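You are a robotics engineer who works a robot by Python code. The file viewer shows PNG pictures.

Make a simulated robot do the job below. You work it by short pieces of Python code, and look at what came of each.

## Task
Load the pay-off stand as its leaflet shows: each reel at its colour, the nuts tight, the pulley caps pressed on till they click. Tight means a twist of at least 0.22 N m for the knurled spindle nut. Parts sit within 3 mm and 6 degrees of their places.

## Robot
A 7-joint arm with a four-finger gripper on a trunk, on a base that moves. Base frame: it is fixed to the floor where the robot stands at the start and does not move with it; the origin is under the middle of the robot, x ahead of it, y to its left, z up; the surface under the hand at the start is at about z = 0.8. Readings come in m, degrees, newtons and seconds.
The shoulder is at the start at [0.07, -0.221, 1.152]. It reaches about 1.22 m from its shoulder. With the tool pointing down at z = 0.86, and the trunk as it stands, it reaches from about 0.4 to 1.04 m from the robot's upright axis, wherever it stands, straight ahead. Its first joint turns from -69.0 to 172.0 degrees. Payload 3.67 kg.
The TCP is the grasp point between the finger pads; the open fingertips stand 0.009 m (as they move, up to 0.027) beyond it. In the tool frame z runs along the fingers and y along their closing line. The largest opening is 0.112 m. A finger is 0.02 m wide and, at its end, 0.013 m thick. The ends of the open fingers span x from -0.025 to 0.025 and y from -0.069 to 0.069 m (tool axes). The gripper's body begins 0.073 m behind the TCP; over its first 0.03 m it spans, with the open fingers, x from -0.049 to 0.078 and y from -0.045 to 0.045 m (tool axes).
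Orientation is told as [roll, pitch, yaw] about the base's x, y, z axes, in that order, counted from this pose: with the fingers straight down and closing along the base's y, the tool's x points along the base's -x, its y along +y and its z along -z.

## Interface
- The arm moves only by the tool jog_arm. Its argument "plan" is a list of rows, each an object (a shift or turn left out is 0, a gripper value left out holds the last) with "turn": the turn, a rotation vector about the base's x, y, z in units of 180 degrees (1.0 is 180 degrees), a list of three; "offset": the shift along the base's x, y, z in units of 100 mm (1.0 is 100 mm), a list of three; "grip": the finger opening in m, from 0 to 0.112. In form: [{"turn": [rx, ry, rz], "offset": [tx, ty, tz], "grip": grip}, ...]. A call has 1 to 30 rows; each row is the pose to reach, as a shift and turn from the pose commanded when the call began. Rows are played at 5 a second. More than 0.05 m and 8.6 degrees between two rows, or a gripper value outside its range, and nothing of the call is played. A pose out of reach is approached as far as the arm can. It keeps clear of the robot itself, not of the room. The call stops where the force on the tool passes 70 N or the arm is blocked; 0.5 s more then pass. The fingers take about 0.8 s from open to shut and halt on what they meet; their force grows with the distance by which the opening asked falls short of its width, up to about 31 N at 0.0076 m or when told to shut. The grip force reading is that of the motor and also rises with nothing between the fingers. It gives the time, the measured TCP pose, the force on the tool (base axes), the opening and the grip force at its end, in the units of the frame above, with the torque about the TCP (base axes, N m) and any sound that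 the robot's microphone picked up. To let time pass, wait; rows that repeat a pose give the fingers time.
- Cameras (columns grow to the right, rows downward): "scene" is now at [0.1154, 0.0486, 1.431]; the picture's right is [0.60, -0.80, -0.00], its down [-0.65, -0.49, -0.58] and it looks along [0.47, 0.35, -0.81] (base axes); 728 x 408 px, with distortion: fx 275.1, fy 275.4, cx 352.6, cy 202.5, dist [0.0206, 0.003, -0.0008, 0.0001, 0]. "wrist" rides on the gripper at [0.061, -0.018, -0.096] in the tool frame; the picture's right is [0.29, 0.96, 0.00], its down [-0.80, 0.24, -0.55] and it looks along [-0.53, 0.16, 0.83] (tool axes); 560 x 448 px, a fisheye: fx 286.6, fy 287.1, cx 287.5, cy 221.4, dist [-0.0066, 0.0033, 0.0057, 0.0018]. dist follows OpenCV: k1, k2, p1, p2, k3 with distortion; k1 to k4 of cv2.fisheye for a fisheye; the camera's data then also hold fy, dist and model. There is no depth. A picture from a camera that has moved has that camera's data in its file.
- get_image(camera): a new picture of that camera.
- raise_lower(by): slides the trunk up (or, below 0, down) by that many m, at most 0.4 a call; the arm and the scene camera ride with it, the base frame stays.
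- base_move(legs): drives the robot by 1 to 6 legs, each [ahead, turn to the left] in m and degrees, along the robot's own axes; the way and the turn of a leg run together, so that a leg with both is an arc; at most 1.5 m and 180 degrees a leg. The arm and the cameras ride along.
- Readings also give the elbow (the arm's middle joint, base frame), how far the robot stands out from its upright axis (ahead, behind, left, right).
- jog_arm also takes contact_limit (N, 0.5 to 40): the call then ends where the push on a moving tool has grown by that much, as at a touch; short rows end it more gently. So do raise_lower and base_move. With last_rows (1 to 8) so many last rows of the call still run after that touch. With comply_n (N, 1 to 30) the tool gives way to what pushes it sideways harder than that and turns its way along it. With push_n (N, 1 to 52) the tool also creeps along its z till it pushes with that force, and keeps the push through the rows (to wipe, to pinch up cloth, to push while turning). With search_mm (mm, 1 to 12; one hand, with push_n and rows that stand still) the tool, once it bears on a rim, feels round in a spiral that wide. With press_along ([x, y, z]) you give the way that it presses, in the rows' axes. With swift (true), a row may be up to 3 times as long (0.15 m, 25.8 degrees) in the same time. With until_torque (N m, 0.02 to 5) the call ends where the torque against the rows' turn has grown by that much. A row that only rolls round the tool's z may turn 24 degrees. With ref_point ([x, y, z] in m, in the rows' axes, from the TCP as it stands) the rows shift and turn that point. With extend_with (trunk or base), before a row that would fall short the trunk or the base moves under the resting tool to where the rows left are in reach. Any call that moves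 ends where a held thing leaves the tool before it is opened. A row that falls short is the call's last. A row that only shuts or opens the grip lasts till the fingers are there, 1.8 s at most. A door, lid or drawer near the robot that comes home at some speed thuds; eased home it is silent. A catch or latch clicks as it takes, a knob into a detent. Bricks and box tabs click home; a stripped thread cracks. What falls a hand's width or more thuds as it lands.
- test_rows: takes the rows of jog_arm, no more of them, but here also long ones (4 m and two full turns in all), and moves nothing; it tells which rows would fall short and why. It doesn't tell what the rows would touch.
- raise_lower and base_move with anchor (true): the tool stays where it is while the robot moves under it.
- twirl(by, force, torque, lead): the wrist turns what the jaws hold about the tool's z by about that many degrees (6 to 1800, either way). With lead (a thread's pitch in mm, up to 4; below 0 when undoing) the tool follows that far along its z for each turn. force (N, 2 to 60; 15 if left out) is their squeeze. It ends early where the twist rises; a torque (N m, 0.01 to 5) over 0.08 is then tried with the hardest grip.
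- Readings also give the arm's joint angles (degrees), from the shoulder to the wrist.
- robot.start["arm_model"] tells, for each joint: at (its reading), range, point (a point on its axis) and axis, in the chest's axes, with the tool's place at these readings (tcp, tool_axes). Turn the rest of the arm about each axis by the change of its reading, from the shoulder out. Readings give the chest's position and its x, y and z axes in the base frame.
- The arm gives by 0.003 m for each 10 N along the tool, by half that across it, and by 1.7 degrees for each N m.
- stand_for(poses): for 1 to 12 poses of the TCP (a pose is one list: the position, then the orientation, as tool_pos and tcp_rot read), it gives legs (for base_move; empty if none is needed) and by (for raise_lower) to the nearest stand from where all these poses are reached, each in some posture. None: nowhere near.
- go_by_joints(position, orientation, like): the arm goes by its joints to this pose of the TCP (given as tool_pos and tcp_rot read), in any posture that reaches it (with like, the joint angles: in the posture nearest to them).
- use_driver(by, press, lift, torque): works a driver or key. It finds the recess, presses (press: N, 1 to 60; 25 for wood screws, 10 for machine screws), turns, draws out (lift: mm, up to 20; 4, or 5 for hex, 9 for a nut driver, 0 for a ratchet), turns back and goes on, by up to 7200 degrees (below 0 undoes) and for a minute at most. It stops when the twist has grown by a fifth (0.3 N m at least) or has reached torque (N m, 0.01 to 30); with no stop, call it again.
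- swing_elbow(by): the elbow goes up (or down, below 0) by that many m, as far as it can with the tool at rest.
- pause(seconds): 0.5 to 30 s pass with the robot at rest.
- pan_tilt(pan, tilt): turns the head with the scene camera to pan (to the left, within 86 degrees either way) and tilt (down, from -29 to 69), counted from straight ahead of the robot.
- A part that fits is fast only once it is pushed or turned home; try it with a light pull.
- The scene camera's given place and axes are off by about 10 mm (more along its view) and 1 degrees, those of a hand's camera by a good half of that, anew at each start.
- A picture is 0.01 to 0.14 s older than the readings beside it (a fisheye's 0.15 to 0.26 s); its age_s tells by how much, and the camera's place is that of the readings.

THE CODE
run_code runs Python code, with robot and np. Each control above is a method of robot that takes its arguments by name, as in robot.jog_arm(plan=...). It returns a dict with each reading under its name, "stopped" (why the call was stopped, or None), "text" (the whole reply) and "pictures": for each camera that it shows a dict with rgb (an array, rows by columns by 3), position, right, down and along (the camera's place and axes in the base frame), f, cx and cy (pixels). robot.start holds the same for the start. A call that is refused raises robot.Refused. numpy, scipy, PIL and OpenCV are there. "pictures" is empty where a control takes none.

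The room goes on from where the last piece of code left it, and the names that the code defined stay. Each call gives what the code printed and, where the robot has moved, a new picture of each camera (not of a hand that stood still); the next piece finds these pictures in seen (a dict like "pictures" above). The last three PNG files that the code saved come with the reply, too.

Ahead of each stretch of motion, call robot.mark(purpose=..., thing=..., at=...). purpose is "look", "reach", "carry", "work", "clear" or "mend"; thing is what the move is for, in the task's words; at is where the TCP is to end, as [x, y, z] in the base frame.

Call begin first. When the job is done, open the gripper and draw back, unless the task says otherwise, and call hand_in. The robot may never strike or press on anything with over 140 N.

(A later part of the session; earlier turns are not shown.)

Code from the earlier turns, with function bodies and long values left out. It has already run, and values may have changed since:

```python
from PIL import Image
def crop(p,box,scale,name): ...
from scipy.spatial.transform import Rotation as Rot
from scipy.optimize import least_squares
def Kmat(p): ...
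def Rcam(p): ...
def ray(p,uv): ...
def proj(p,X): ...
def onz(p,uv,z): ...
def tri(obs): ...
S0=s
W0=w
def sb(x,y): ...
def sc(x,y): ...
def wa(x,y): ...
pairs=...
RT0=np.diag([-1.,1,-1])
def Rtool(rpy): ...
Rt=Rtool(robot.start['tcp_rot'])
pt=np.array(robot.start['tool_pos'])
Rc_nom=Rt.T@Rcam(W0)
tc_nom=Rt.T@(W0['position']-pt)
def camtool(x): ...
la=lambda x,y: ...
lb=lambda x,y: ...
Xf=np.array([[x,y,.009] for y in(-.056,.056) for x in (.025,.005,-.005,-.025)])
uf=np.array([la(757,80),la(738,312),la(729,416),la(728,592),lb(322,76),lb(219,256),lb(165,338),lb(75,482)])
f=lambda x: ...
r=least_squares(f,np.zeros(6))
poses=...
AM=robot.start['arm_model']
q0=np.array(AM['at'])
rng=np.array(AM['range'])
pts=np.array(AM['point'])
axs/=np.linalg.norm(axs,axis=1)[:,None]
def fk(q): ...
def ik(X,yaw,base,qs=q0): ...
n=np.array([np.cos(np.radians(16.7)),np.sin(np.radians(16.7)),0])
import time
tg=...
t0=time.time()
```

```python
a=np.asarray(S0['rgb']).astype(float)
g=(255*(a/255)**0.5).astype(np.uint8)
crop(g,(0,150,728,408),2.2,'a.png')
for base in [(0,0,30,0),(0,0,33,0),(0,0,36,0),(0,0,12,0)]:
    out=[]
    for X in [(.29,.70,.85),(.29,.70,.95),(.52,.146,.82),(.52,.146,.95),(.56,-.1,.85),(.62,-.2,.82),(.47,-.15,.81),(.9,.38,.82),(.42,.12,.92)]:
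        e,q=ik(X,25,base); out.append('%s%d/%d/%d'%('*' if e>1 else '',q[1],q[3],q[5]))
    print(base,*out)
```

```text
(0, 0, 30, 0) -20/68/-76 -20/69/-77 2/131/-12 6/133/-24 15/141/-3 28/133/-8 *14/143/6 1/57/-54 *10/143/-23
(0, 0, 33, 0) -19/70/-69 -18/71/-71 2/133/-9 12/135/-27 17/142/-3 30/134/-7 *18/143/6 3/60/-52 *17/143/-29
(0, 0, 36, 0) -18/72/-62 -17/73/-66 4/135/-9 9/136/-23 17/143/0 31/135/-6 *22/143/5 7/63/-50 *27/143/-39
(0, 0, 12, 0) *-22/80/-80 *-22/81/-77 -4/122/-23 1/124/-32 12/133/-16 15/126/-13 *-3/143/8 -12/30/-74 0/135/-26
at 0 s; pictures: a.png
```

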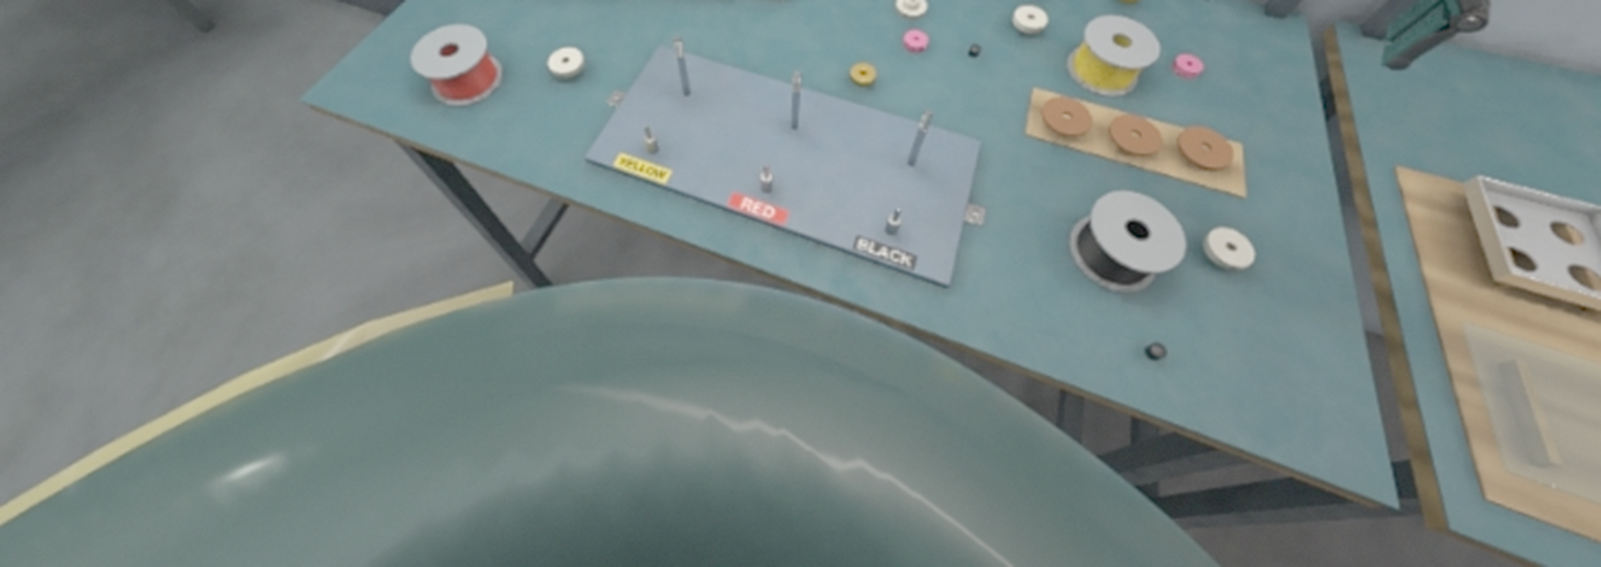

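```python
for base in [(-.06,-.04,33,0),(-.08,-.025,33,0),(-.10,-.03,33,0),(-.10,-.03,36,0),(-.12,-.035,33,0),(-.12,-.035,33,-.05)]:
    out=[]
    for X in [(.29,.70,.85),(.29,.70,.95),(.52,.146,.82),(.52,.146,.95),(.56,-.1,.85),(.62,-.2,.82),(.47,-.15,.82),(.47,-.15,.92),(.91,.38,.82),(.98,.04,.82),(.42,.12,.86),(.42,.12,.93)]:
        e,q=ik(X,25,base); out.append('%s%d/%d/%d'%('*' if e>1 else '',q[1],q[3],q[5]))
    print(base,*out)
```

```text
(-0.06, -0.04, 33, 0) -20/58/-73 -19/59/-76 6/124/-17 8/125/-28 20/134/-11 28/126/-12 *-3/143/24 *23/143/-19 2/32/-67 21/61/-51 0/137/-10 7/137/-21
(-0.08, -0.025, 33, 0) -18/61/-69 -19/62/-70 7/123/-17 11/124/-30 22/132/-13 32/124/-16 7/143/13 *21/143/-15 1/28/-69 23/57/-54 1/136/-10 4/137/-19
(-0.1, -0.03, 33, 0) -19/59/-69 -18/60/-72 6/120/-17 11/122/-31 25/129/-16 33/121/-18 13/140/6 20/142/-15 *0/8/-78 22/51/-56 3/134/-13 12/134/-25
(-0.1, -0.03, 36, 0) -17/61/-64 -17/62/-67 9/122/-17 16/123/-32 25/130/-15 33/122/-16 10/141/13 21/143/-14 4/22/-72 25/54/-55 5/135/-12 7/136/-20
(-0.12, -0.035, 33, 0) -18/56/-70 -18/57/-73 9/118/-20 12/119/-32 26/126/-19 35/118/-21 18/138/-1 21/139/-17 *0/8/-77 22/44/-60 7/131/-16 13/132/-26
(-0.12, -0.035, 33, -0.05) -18/57/-71 -18/56/-75 9/119/-24 13/119/-38 23/127/-22 29/119/-22 22/139/-10 12/139/-20 *0/8/-80 22/45/-62 10/132/-23 17/132/-34
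at 0 s; pictures: none, as the robot has not moved
```

```python
LOG=[]   # all wrist views with their tool poses
def rec(r,tag):
    global last
    last=r
    if 'wrist' in r.get('pictures',{}):
        LOG.append(dict(tag=tag,p=r['pictures']['wrist'],s=r['pictures'].get('scene'),pos=np.array(r['tool_pos']),rpy=np.array(r['tcp_rot']),w=r['gripper_width']))
def brief(r):
    print({k:r.get(k) for k in ['stopped','time','tool_pos','tcp_rot','force','torque','gripper_width','finger_force','joint angles']})
rec(robot.start,'start')
robot.mark(purpose='reach',thing='pay-off stand (a stand from which all parts are in reach)',at=[0.51,0.247,1.112])
r=robot.base_move(legs=[[-0.07,33]]);print(r['text'])
r=robot.pan_tilt(pan=-6,tilt=52);print(r['text']);print(r['pictures'].keys())
```

```text
time: 2.0
tool_pos: [0.5124, 0.2462, 1.1123]
tcp_rot: [0.0, 0.1, 32.8]
force: [0.4, 0.9, 0.0]
torque: [-0.03, 0.02, 0.0]
gripper_width: 0.112
finger_force: 0.0
joint angles: [160.4, 2.5, 17.5, 114.7, -10.9, -47.7, 23.1]
elbow: [0.2929, -0.0673, 1.6294]
trunk travel left (down, up): [-0.6, 0.24]
robot x, y, heading: [-0.0648, -0.0189, 32.8]
stands out: [0.696, 0.28, 0.3, 0.308]
chest position: [-0.0644, -0.0194, 1.1525]
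chest axes: [[0.8406, 0.5417, -0.0001], [-0.5417, 0.8406, 0.0007], [0.0004, -0.0005, 1.0]]
head pan, tilt: [36.9, 54.4]
time: 3.5
tool_pos: [0.5125, 0.2464, 1.1124]
tcp_rot: [0.0, 0.1, 32.8]
force: [-0.1, 0.4, 0.2]
torque: [0.01, 0.02, -0.01]
gripper_width: 0.112
finger_force: 0.1
joint angles: [160.4, 2.5, 17.5, 114.7, -10.9, -47.7, 23.1]
elbow: [0.2929, -0.0673, 1.6294]
trunk travel left (down, up): [-0.6, 0.24]
robot x, y, heading: [-0.0646, -0.0188, 32.8]
stands out: [0.697, 0.28, 0.3, 0.308]
chest position: [-0.0644, -0.0189, 1.1525]
chest axes: [[0.841, 0.541, -0.0001], [-0.541, 0.841, 0.0002], [0.0003, -0.0001, 1.0]]
head pan, tilt: [-5.8, 52.1]
dict_keys([])
at 4 s; pictures: scene, wrist
```

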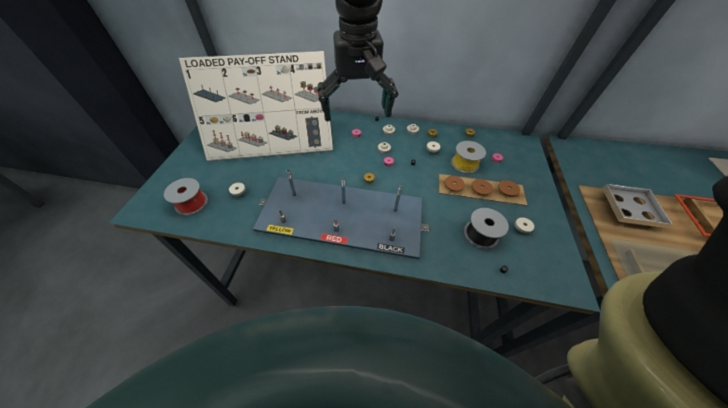

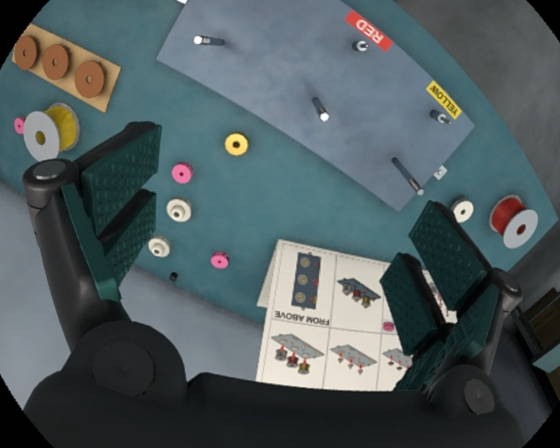

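```python
S1=seen['scene'];W1=seen['wrist']
LOG.append(dict(tag='v1',p=W1,s=S1,pos=np.array(r['tool_pos']),rpy=np.array(r['tcp_rot']),w=.112))
print({k:v for k,v in W1.items() if k!='rgb'})
im=Image.fromarray(W1['rgb']).crop((245,230,425,400)).rotate(180).resize((1260,1190),Image.LANCZOS);im.save('a.png')
crop(W1,(0,0,300,300),5,'b.png')
crop(W1,(280,0,560,280),5,'c.png')
```

```text
{'position': array([0.4706, 0.1964, 1.2093]), 'right': array([-0.7605,  0.6493, -0.0001]), 'down': array([0.5405, 0.6332, 0.554 ]), 'along': array([ 0.3597,  0.4213, -0.8325]), 'f': 286.6, 'cx': 287.5, 'cy': 221.4, 'fy': 287.1, 'dist': array([-0.0066,  0.0033,  0.0057,  0.0018]), 'model': 'fisheye', 'age_s': 0.187}
at 4 s; pictures: a.png, b.png, c.png
```

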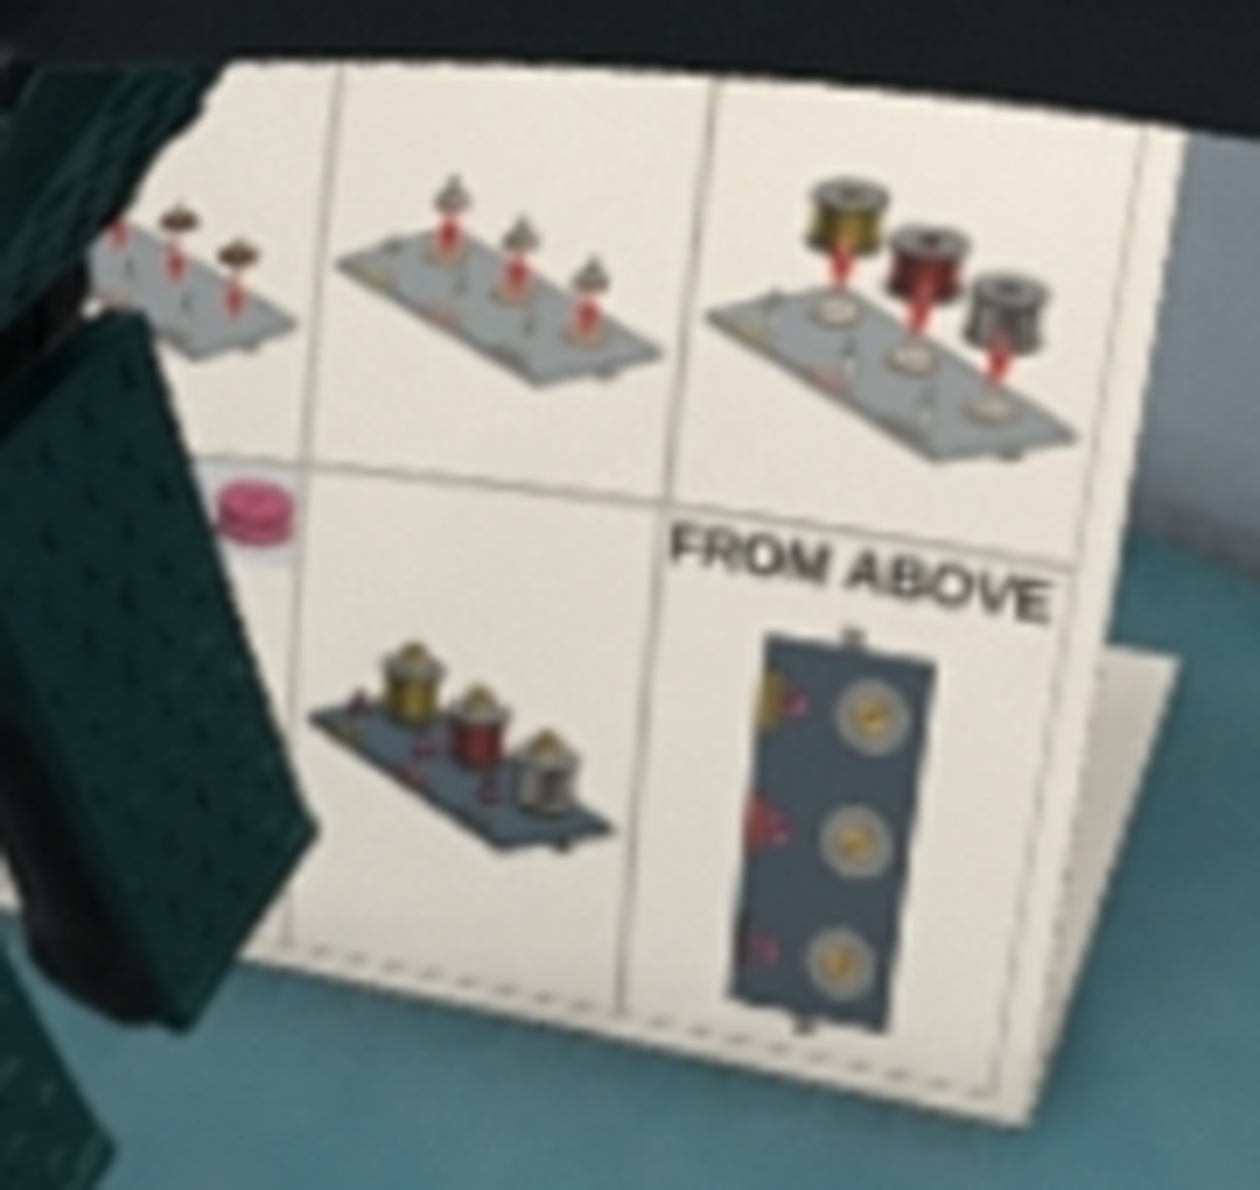

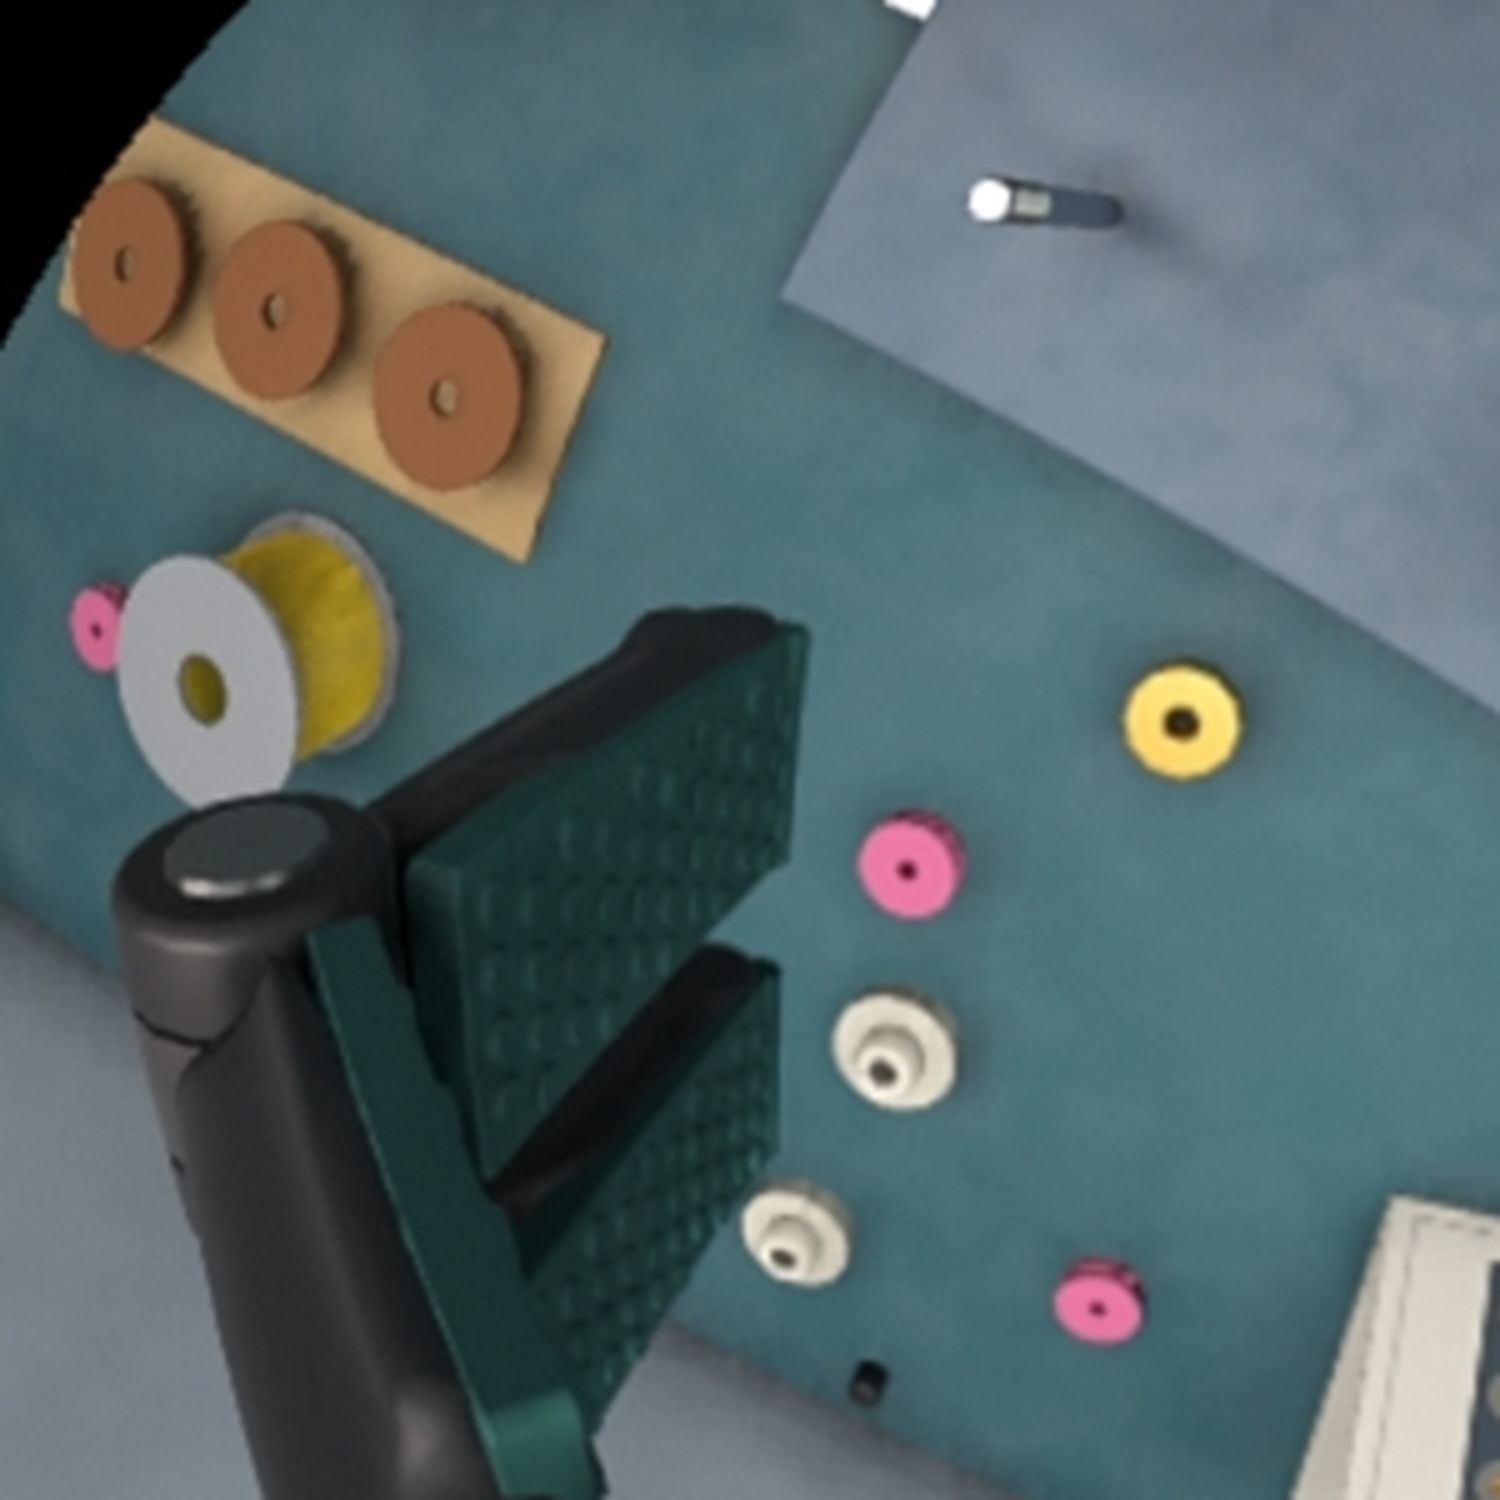

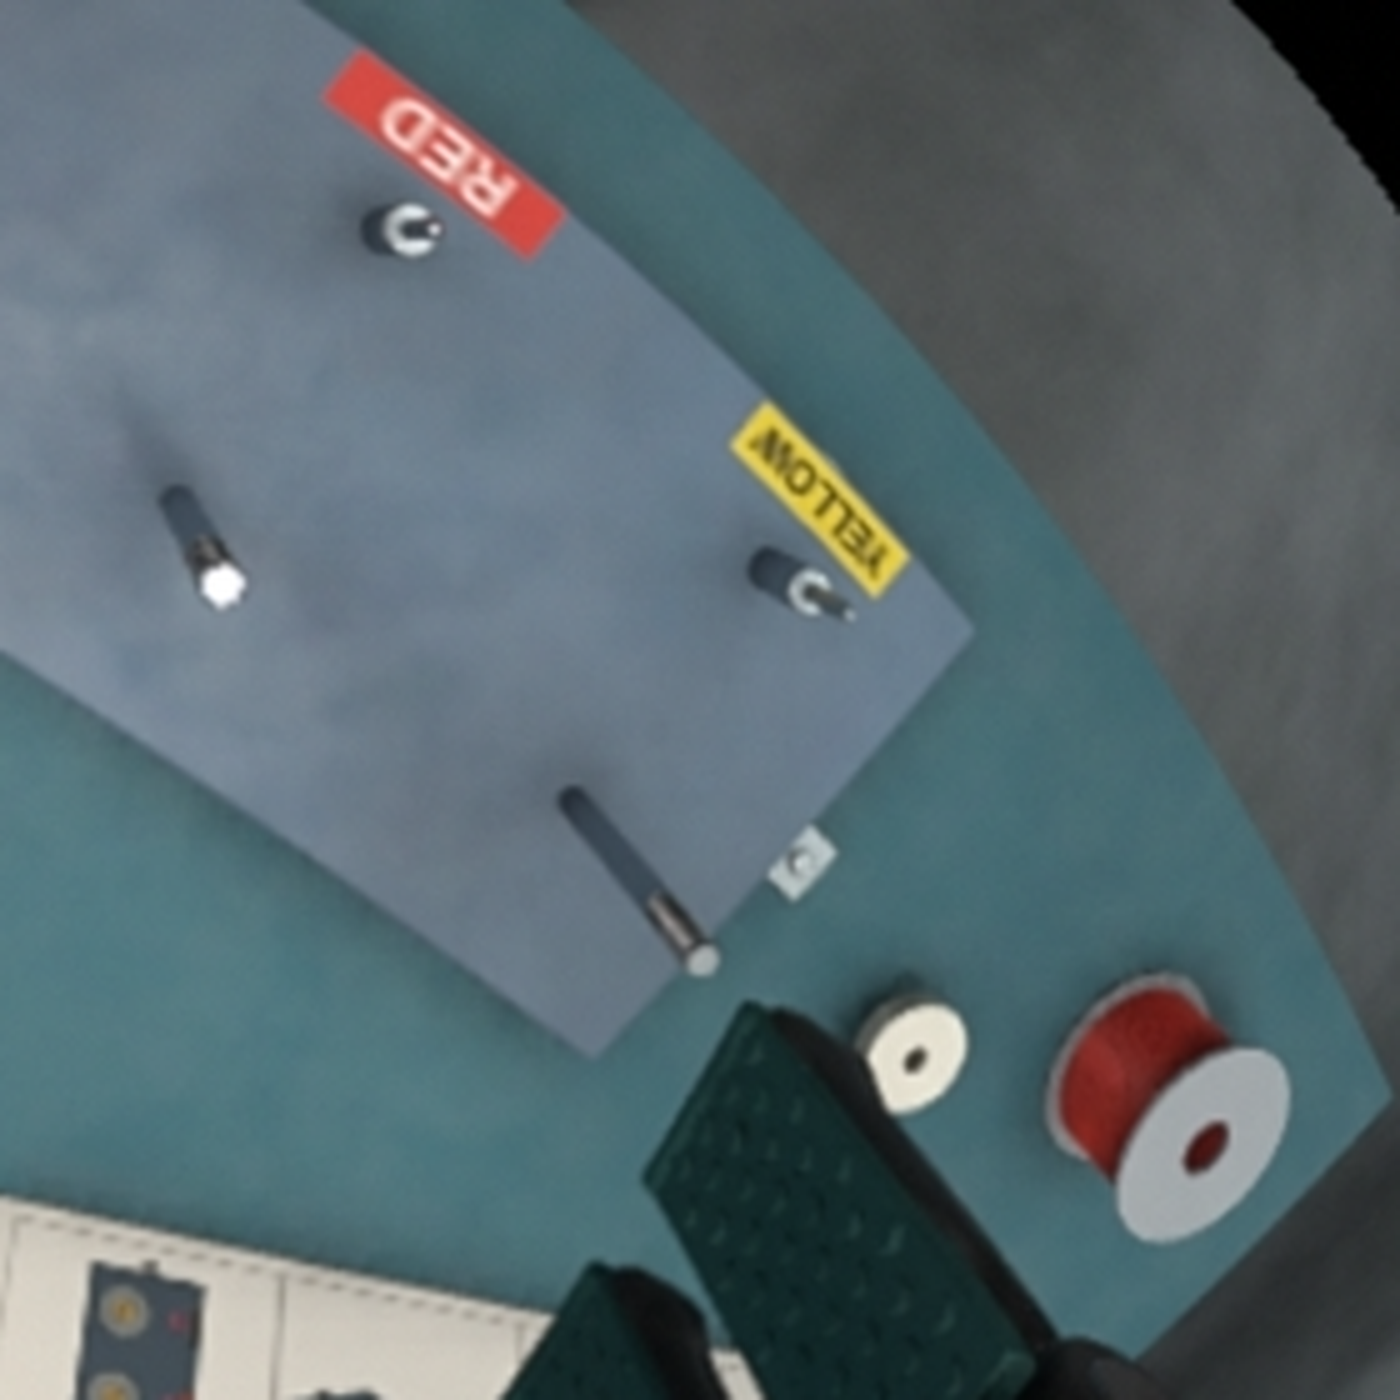

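```python
crop(S1,(340,110,550,290),6,'a.png')
crop(S1,(150,160,440,270),5,'b.png')
crop(S1,(175,45,345,165),7,'c.png')
```

```text
at 4 s; pictures: a.png, b.png, c.png
```

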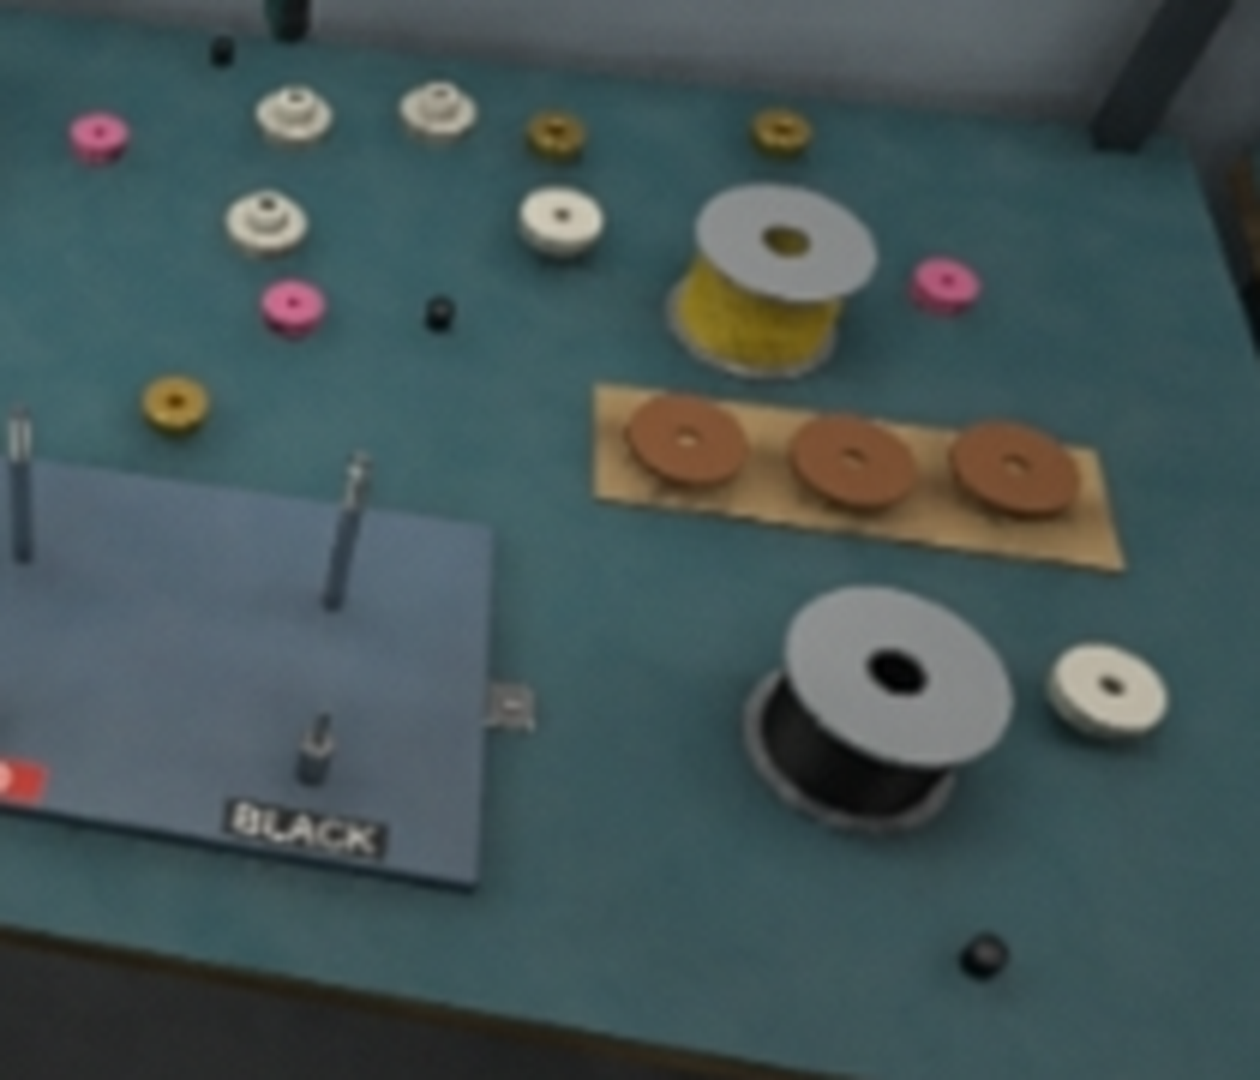

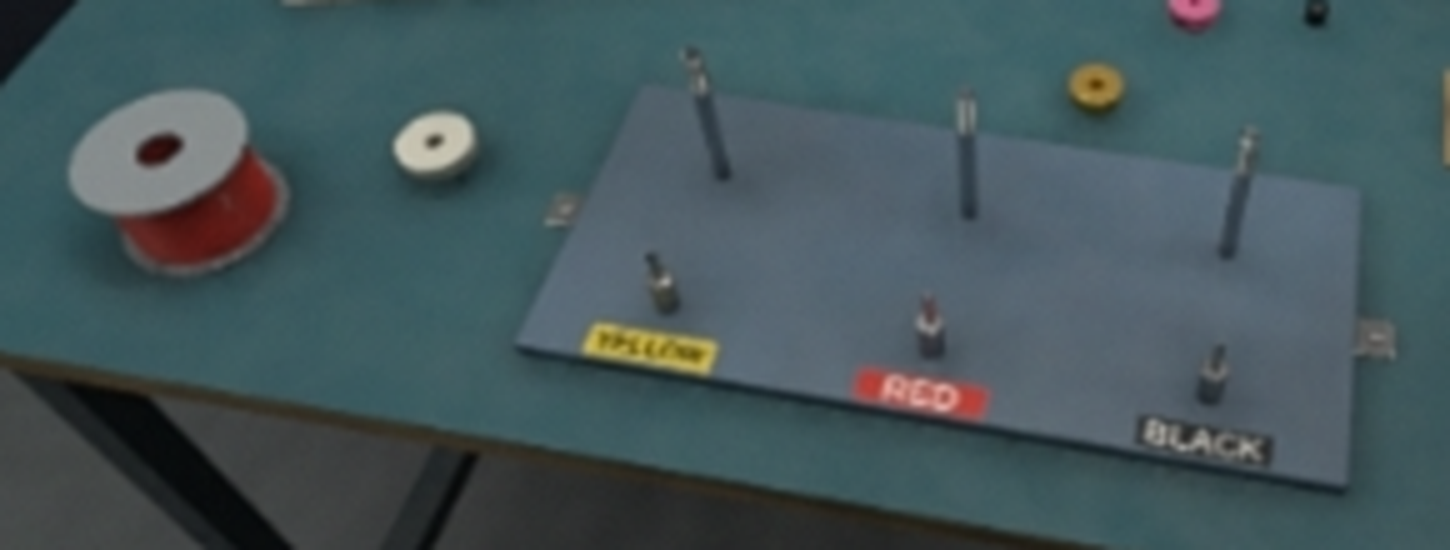

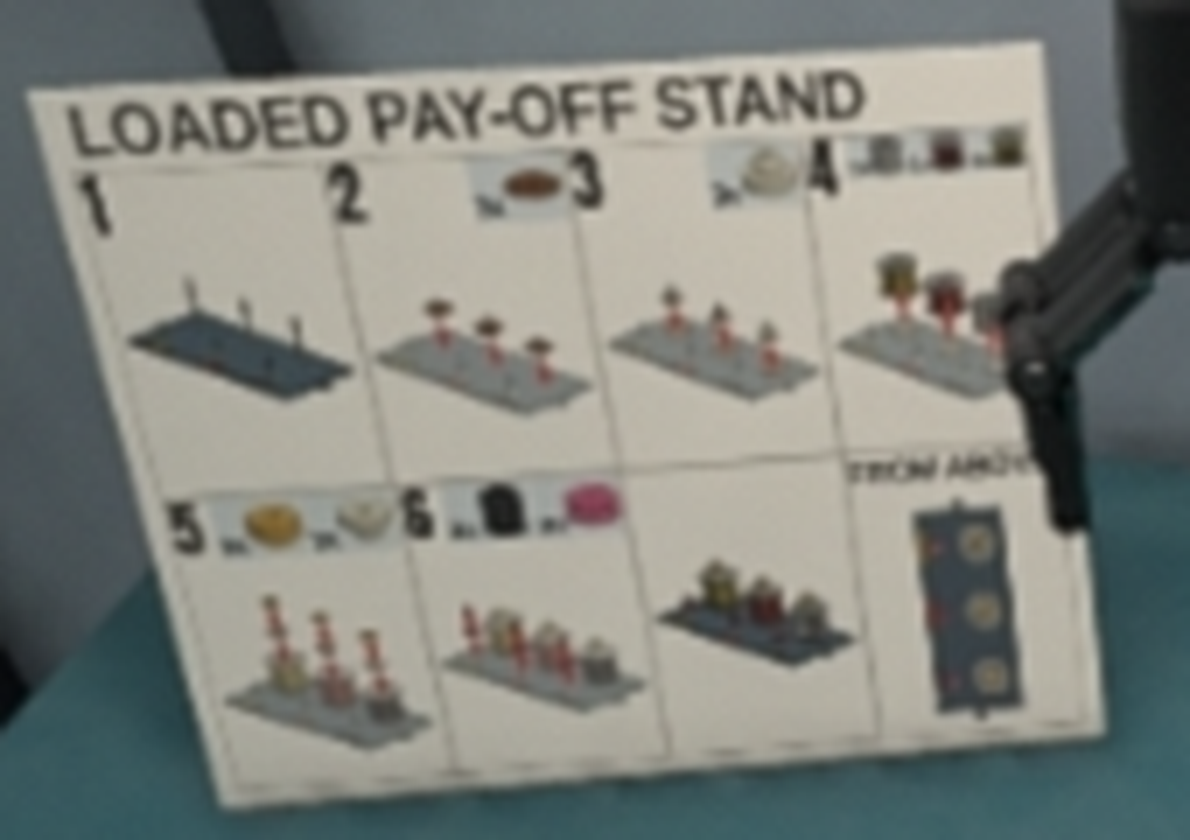

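```python
OBS={}  # name -> list of (view key, uv)
VIEWS={'S0':S0,'W0':W0,'S1':S1,'W1':W1}
def add(k,v,uv): OBS.setdefault(k,{})[v]=np.array(uv,float)
for k,(a,b) in pairs.items(): add(k,'S0',a);add(k,'W0',b)
for k,uv in [('spY_base',sc(711,211)),('pinY_base',sc(632,338)),('reelR',sc(171,113)),('ucone3',sc(436,136)),('lc1',sb(225,247)),('lc2',sb(268,150)),('lc3',sb(400,159)),('pink2',sb(233,338)),('pink3',sb(87,161)),('cap2',sb(210,93)),('cap3',sb(779,1045)),('spY_top',sc(690,92)),('spR_top',sc(962,168)),('pinY_top',sc(621,290)),('plate_d',sc(655,103)),('plate_a',sc(482,360)),('plate_b',sc(1309,648)),('leafBR',(205+1083/7-.5,30+832/7-.5)),('leafBL',(205+203/7-.5,30+803/7-.5)),('leafTR',(205+1107/7-.5,30+96/7-.5)),('leafTL',(205+84/7-.5,30+64/7-.5))]: add(k,'S0',uv)
b1=lambda x,y:(x/5-.5,y/5-.5); c1=lambda x,y:(280+x/5-.5,y/5-.5)
for k,uv in dict(washerA=b1(445,398),washerB=b1(274,311),washerC=b1(126,264),reelY=b1(203,689),pink1=b1(97,630),card2=b1(607,338),card1=b1(527,564),plate_c=b1(782,297),spK_top=b1(989,200),spK_base=b1(1110,212),nut3=b1(1182,722),pink2=b1(907,870),lc1=b1(882,1072),lc2=b1(783,1257),pink3=b1(1098,1308),cap2=b1(866,1391),leafBR=b1(1393,1195),
   spR_top=c1(223,583),spR_base=c1(176,499),pinR_top=c1(435,229),spY_top=c1(702,959),spY_base=c1(572,799),pinY_top=c1(850,613),pinY_base=c1(768,568),plate_a=c1(975,630),plate_d=c1(594,1058),ucone3=c1(915,1060),reelR=c1(1206,1147)).items(): add(k,'W1',uv)
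a1=lambda x,y:(340+x/6-.5,110+y/6-.5); bb=lambda x,y:(150+x/5-.5,160+y/5-.5)
for k,uv in dict(washerA=a1(687,438),washerB=a1(854,460),washerC=a1(1016,467),reelK=a1(897,671),reelY=a1(786,241),ucone1=a1(1112,686),ucone2=a1(562,215),pink1=a1(947,280),nut1=a1(781,130),nut2=a1(556,132),nut3=a1(175,401),cap1=a1(440,307),cap2=a1(222,46),cap3=a1(986,951),pink2=a1(293,302),pink3=a1(99,132),lc1=a1(267,204),lc2=a1(296,97),lc3=a1(440,92),spK_top=a1(360,461),spK_base=a1(332,603),pinK_top=a1(323,718),pinK_base=a1(312,774),plate_c=a1(492,528),plate_b=a1(477,880),card1=a1(594,384),card2=a1(595,497),card3=a1(1125,570),card4=a1(1097,449),tab=a1(511,706),
  reelR=bb(159,149),ucone3=bb(434,141),spY_top=bb(690,53),spY_base=bb(723,174),spR_top=bb(966,95),spR_base=bb(968,213),pinY_top=bb(652,256),pinY_base=bb(667,304),pinR_top=bb(929,297),plate_a=bb(516,345),plate_d=bb(648,86),leafBR=(175+1107/7-.5,45+735/7-.5),leafBL=(175+221/7-.5,45+808/7-.5),leafTR=(175+1042/7-.5,45+41/7-.5),leafTL=(175+27/7-.5,45+89/7-.5)).items(): add(k,'S1',uv)
def corr(p,x):
    R=Rcam(p); U,_,Vt=np.linalg.svd(R);R=U@Vt
    q=dict(p); q['position']=np.array(p['position'])+R@x[3:6]
    R2=R@Rot.from_rotvec(x[:3]).as_matrix(); q['right'],q['down'],q['along']=R2.T; return q
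def BA(sig_view=(.001,.0004),verbose=True,extra=None):
    names=[k for k in OBS if len(OBS[k])>=2]; vk=list(VIEWS)
    X0=np.array([PT[k] if k in PT else tri([(VIEWS[v],uv) for v,uv in OBS[k].items()])[0] for k in names])
    idx={v:[i for i,k in enumerate(names) if v in OBS[k]] for v in vk}
    uvs={v:np.array([OBS[names[i]][v] for i in idx[v]]) for v in vk}
    nv=len(vk)
    def f(x):
        xw,xs=x[:6],x[6:12];xv=x[12:12+6*nv].reshape(nv,6);X=x[12+6*nv:].reshape(-1,3)
        res=[xw[:3]/.01,xw[3:]/.005,xs[:3]/.02,xs[3:]/.012]
        for j,v in enumerate(vk):
            k=3 if v[0]=='S' else 1
            res+= [xv[j,:3]/sig_view[0]/k,xv[j,3:]/sig_view[1]/k]
            if len(idx[v]):
                p=corr(VIEWS[v],(xw if v[0]=='W' else xs)+xv[j])
                res.append((proj(p,X[idx[v]])-uvs[v]).ravel()/.35)
        P=dict(zip(names,X))
        for grp in GROUPS:
            z=np.array([P[k][2] for k in grp if k in P]); 
            if len(z)>1: res.append((z-z.mean())/.0005)
        if extra: res.append(extra(P,xw))
        return np.concatenate(res)
    r=least_squares(f,np.r_[np.zeros(12+6*nv),X0.ravel()],loss='soft_l1',f_scale=2,x_scale=.001)
    x=r.x;X=x[12+6*nv:].reshape(-1,3)
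    cov=np.linalg.inv(r.jac.T@r.jac);sd=np.sqrt(np.diag(cov))
    for k,Xk in zip(names,X): PT[k]=Xk
    global XW,XS,XV
    XW,XS=x[:6],x[6:12];XV=dict(zip(vk,x[12:12+6*nv].reshape(nv,6)))
    print('XW',XW,'sd',sd[:6]);print('XS',XS,'cost',r.cost,len(r.fun))
    if verbose:
        for i,k in enumerate(names):
            e={v:np.round(proj(corr(VIEWS[v],(XW if v[0]=='W' else XS)+XV[v]),PT[k])-uv,1).tolist() for v,uv in OBS[k].items()}
            print(k,PT[k],'max err',max(np.abs(v).max() for v in e.values()))
PT={}
GROUPS=[['washerA','washerB','washerC'],['reelK','reelY','reelR'],['ucone1','ucone2','ucone3'],['pink1','pink2','pink3'],['nut1','nut2','nut3'],['lc1','lc2','lc3'],['cap1','cap2','cap3'],['spK_top','spR_top','spY_top'],['plate_a','plate_b','plate_c','plate_d'],['card1','card2','card3','card4'],['pinK_top','pinR_top','pinY_top']]
BA()
```

```text
XW [-0.0019 -0.0076 -0.0001  0.003  -0.0002  0.0016] sd [0.0034 0.0039 0.0054 0.0038 0.0045 0.0048]
XS [ 0.0065  0.0111  0.008   0.0127  0.0025 -0.0152] cost 40.007498098574004 355
washerA [0.7004 0.0001 0.8198] max err 0.1
washerB [ 0.7224 -0.0781  0.82  ] max err 0.3
washerC [ 0.753  -0.1517  0.8198] max err 0.1
reelK [ 0.5603 -0.1091  0.8631] max err 0.2
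reelY [ 0.8181 -0.0108  0.8631] max err 0.2
ucone1 [ 0.6285 -0.2048  0.8248] max err 0.1
ucone2 [0.8354 0.1053 0.8246] max err 0.2
pink1 [ 0.8869 -0.101   0.8153] max err 0.1
nut1 [0.9809 0.0095 0.8173] max err 0.3
nut2 [0.9188 0.1314 0.8173] max err 0.2
nut3 [0.6102 0.2461 0.8175] max err 0.2
cap1 [0.7426 0.1449 0.8137] max err 0.3
spK_top [0.5241 0.1261 0.9181] max err 0.4
spK_base [0.5244 0.1262 0.8137] max err 0.4
pinK_top [0.4322 0.1018 0.8634] max err 0.7
pinK_base [0.4328 0.1006 0.8146] max err 0.2
pinR_top [0.3926 0.2461 0.8636] max err 0.2
spR_base [0.4847 0.2702 0.8156] max err 0.5
plate_c [0.605  0.0719 0.813 ] max err 0.2
card1 [0.7313 0.0529 0.8061] max err 0.5
card2 [0.6548 0.0313 0.806 ] max err 0.3
card3 [ 0.7212 -0.2107  0.8062] max err 0.1
card4 [ 0.7986 -0.1899  0.8062] max err 0.4
tab [0.5134 0.0331 0.8043] max err 0.2
spY_base [0.445  0.4151 0.816 ] max err 0.4
pinY_base [0.3534 0.3907 0.8157] max err 0.7
reelR [0.2929 0.6751 0.8631] max err 0.2
ucone3 [0.3856 0.5786 0.8247] max err 0.1
lc1 [0.7672 0.2585 0.8274] max err 0.2
lc2 [0.867  0.2805 0.8274] max err 0.1
lc3 [0.9111 0.2042 0.8274] max err 0.1
pink2 [0.71   0.2194 0.8153] max err 0.1
pink3 [0.7975 0.3806 0.8153] max err 0.1
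cap2 [0.9149 0.3487 0.8138] max err 0.2
cap3 [ 0.4771 -0.1753  0.8137] max err 0.1
spY_top [0.4447 0.4158 0.9178] max err 0.6
spR_top [0.4842 0.2709 0.9179] max err 0.4
pinY_top [0.3527 0.3908 0.8636] max err 0.5
plate_d [0.487  0.5018 0.8135] max err 0.8
plate_a [0.2968 0.4509 0.8131] max err 0.4
plate_b [0.4155 0.0197 0.8132] max err 0.3
leafBR [0.6815 0.4162 0.8069] max err 0.3
leafBL [0.4488 0.769  0.8038] max err 0.2
leafTR [0.7899 0.4889 1.0765] max err 0.0
leafTL [0.562  0.8308 1.0763] max err 0.1
at 4 s; pictures: none, as the robot has not moved
```

```python
from scipy.spatial.transform import Slerp
last=r
def cur(): return np.array(last['tool_pos'],float),np.array(last['tcp_rot'],float)
def rounded(P,rad):
    P=[np.array(p,float) for p in P];out=[P[0]]
    for i in range(1,len(P)-1):
        a,b,c=P[i-1],P[i],P[i+1];la,lc=np.linalg.norm(a-b),np.linalg.norm(c-b)
        if la<1e-6 or lc<1e-6: continue
        rr=rad[i-1] if hasattr(rad,'__len__') else rad
        ra=min(rr,la*(.5 if i>1 else .9));rc=min(rr,lc*(.5 if i<len(P)-2 else .9))
        p0=b+(a-b)/la*ra;p2=b+(c-b)/lc*rc
        for t in np.linspace(0,1,12): out.append((1-t)**2*p0+2*t*(1-t)*b+t*t*p2)
    out.append(P[-1]);return np.array(out)
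def mkrows(way,rpy=None,grip=None,v=.04,acc=.012,rad=.04,gspan=(0,1),tspan=(0,1),minrows=1):
    p0,e0=cur();path=rounded([p0]+list(way),rad)
    sl=np.r_[0,np.cumsum(np.linalg.norm(np.diff(path,axis=0),axis=1))];L=sl[-1]
    rv=np.zeros(3)
    if rpy is not None:
        if np.isscalar(rpy): rpy=[0,0,rpy]
        rv=Rot.from_matrix(Rtool(rpy)@Rtool(e0).T).as_rotvec()
    ang=np.degrees(np.linalg.norm(rv))
    n=max(minrows,1)
    while True:
        st=np.array([min(v,acc*(i+1),acc*(n-i)) for i in range(n)])
        fr=np.cumsum(st)/st.sum()
        ft=np.clip((fr-tspan[0])/(tspan[1]-tspan[0]),0,1)
        if st.sum()>=L and ang*np.diff(np.r_[0,ft]).max()<=8.2: break
        n+=1
    g0=last['gripper_width'];rows=[]
    for f_,t_ in zip(fr,ft):
        p=np.array([np.interp(f_*L,sl,path[:,k]) for k in range(3)])
        row={'offset':((p-p0)*10).tolist(),'turn':(rv*t_/np.pi).tolist()}
        if grip is not None and f_>gspan[0]:
            u=np.clip((f_-gspan[0])/max(gspan[1]-gspan[0],1e-6),0,1)
            row['grip']=float(grip) if abs(grip-g0)<.02 else float(np.clip(g0+(grip-g0)*u,0,.112))
        rows.append(row)
    return rows
def go(way,rpy=None,grip=None,tag='',kw={},quiet=False,**k):
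    if np.ndim(way)==1: way=[way]
    rows=mkrows(way,rpy,grip,**k)
    assert len(rows)<=30,len(rows)
    r=robot.jog_arm(plan=rows,**kw);rec(r,tag)
    if not quiet: brief(r)
    return r
def snap(name=None):
    p=robot.get_image(camera='wrist');p=p['pictures']['wrist'] if 'pictures' in p else p
    if name: VIEWS[name]=p
    return p
YAW=16
robot.mark(purpose='reach',thing='friction washer',at=[0.700,0.0,0.90])
r=go([[0.66,0.05,1.0],[0.700,0.0,0.90]],YAW,grip=.066,rad=.08)
print(r['text'])
```

```text
{'stopped': None, 'time': 7.1, 'tool_pos': [0.7015, -0.002, 0.8988], 'tcp_rot': [0.0, -0.2, 16.3], 'force': [0.7, 0.0, 0.7], 'torque': [0.02, -0.03, -0.02], 'gripper_width': 0.0658, 'finger_force': 0.0, 'joint angles': [143.4, 18.1, -8.1, 113.5, -19.8, -28.4, 16.5]}
time: 7.1
tool_pos: [0.7015, -0.002, 0.8988]
tcp_rot: [0.0, -0.2, 16.3]
force: [0.7, 0.0, 0.7]
torque: [0.02, -0.03, -0.02]
gripper_width: 0.0658
finger_force: 0.0
joint angles: [143.4, 18.1, -8.1, 113.5, -19.8, -28.4, 16.5]
elbow: [0.4747, -0.1323, 1.5237]
joints allow a turn about the tool's z of: [220.0, -230.0]
trunk travel left (down, up): [-0.6, 0.24]
robot x, y, heading: [-0.0646, -0.0188, 32.8]
stands out: [0.708, 0.28, 0.3, 0.467]
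chest position: [-0.0644, -0.019, 1.1523]
chest axes: [[0.841, 0.541, -0.0002], [-0.541, 0.841, 0.0003], [0.0003, -0.0002, 1.0]]
head pan, tilt: [-5.9, 52.1]
at 7 s; pictures: scene, wrist
```

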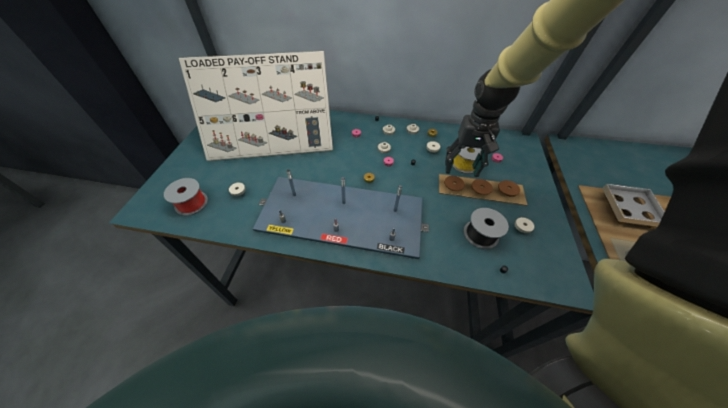

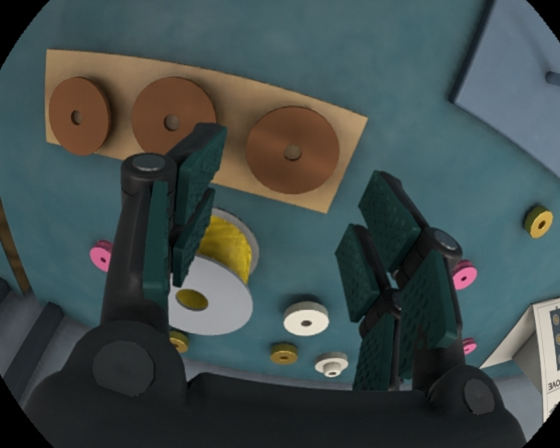

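```python
W2=seen['wrist'];VIEWS['W2']=W2
print(W2['position'],r['pictures']['wrist']['position'])
g=robot.get_image(camera='wrist');print(g.keys(),g['text'])
crop(W2,(30,30,270,350),4.5,'a.png')
crop(W2,(230,80,560,390),4.5,'b.png')
```

```text
Traceback (most recent call last):
  File "code15", line 3, in <module>
    print(W2['position'],r['pictures']['wrist']['position'])
                         ~~~~~~~~~~~~~^^^^^^^^^
KeyError: 'wrist'
at 7 s; pictures: none, as the robot has not moved
```

```python
g=robot.get_image(camera='wrist');print(g.keys(),g['text'])
print(W2['position'],g['pictures']['wrist']['position'])
crop(W2,(30,30,270,350),4.5,'a.png')
crop(W2,(230,80,560,390),4.5,'b.png')
```

```text
dict_keys(['stopped', 'text', 'taken', 'pictures']) taken
[ 0.6478 -0.037   0.9963] [ 0.6478 -0.037   0.9963]
at 7 s; pictures: a.png, b.png
```

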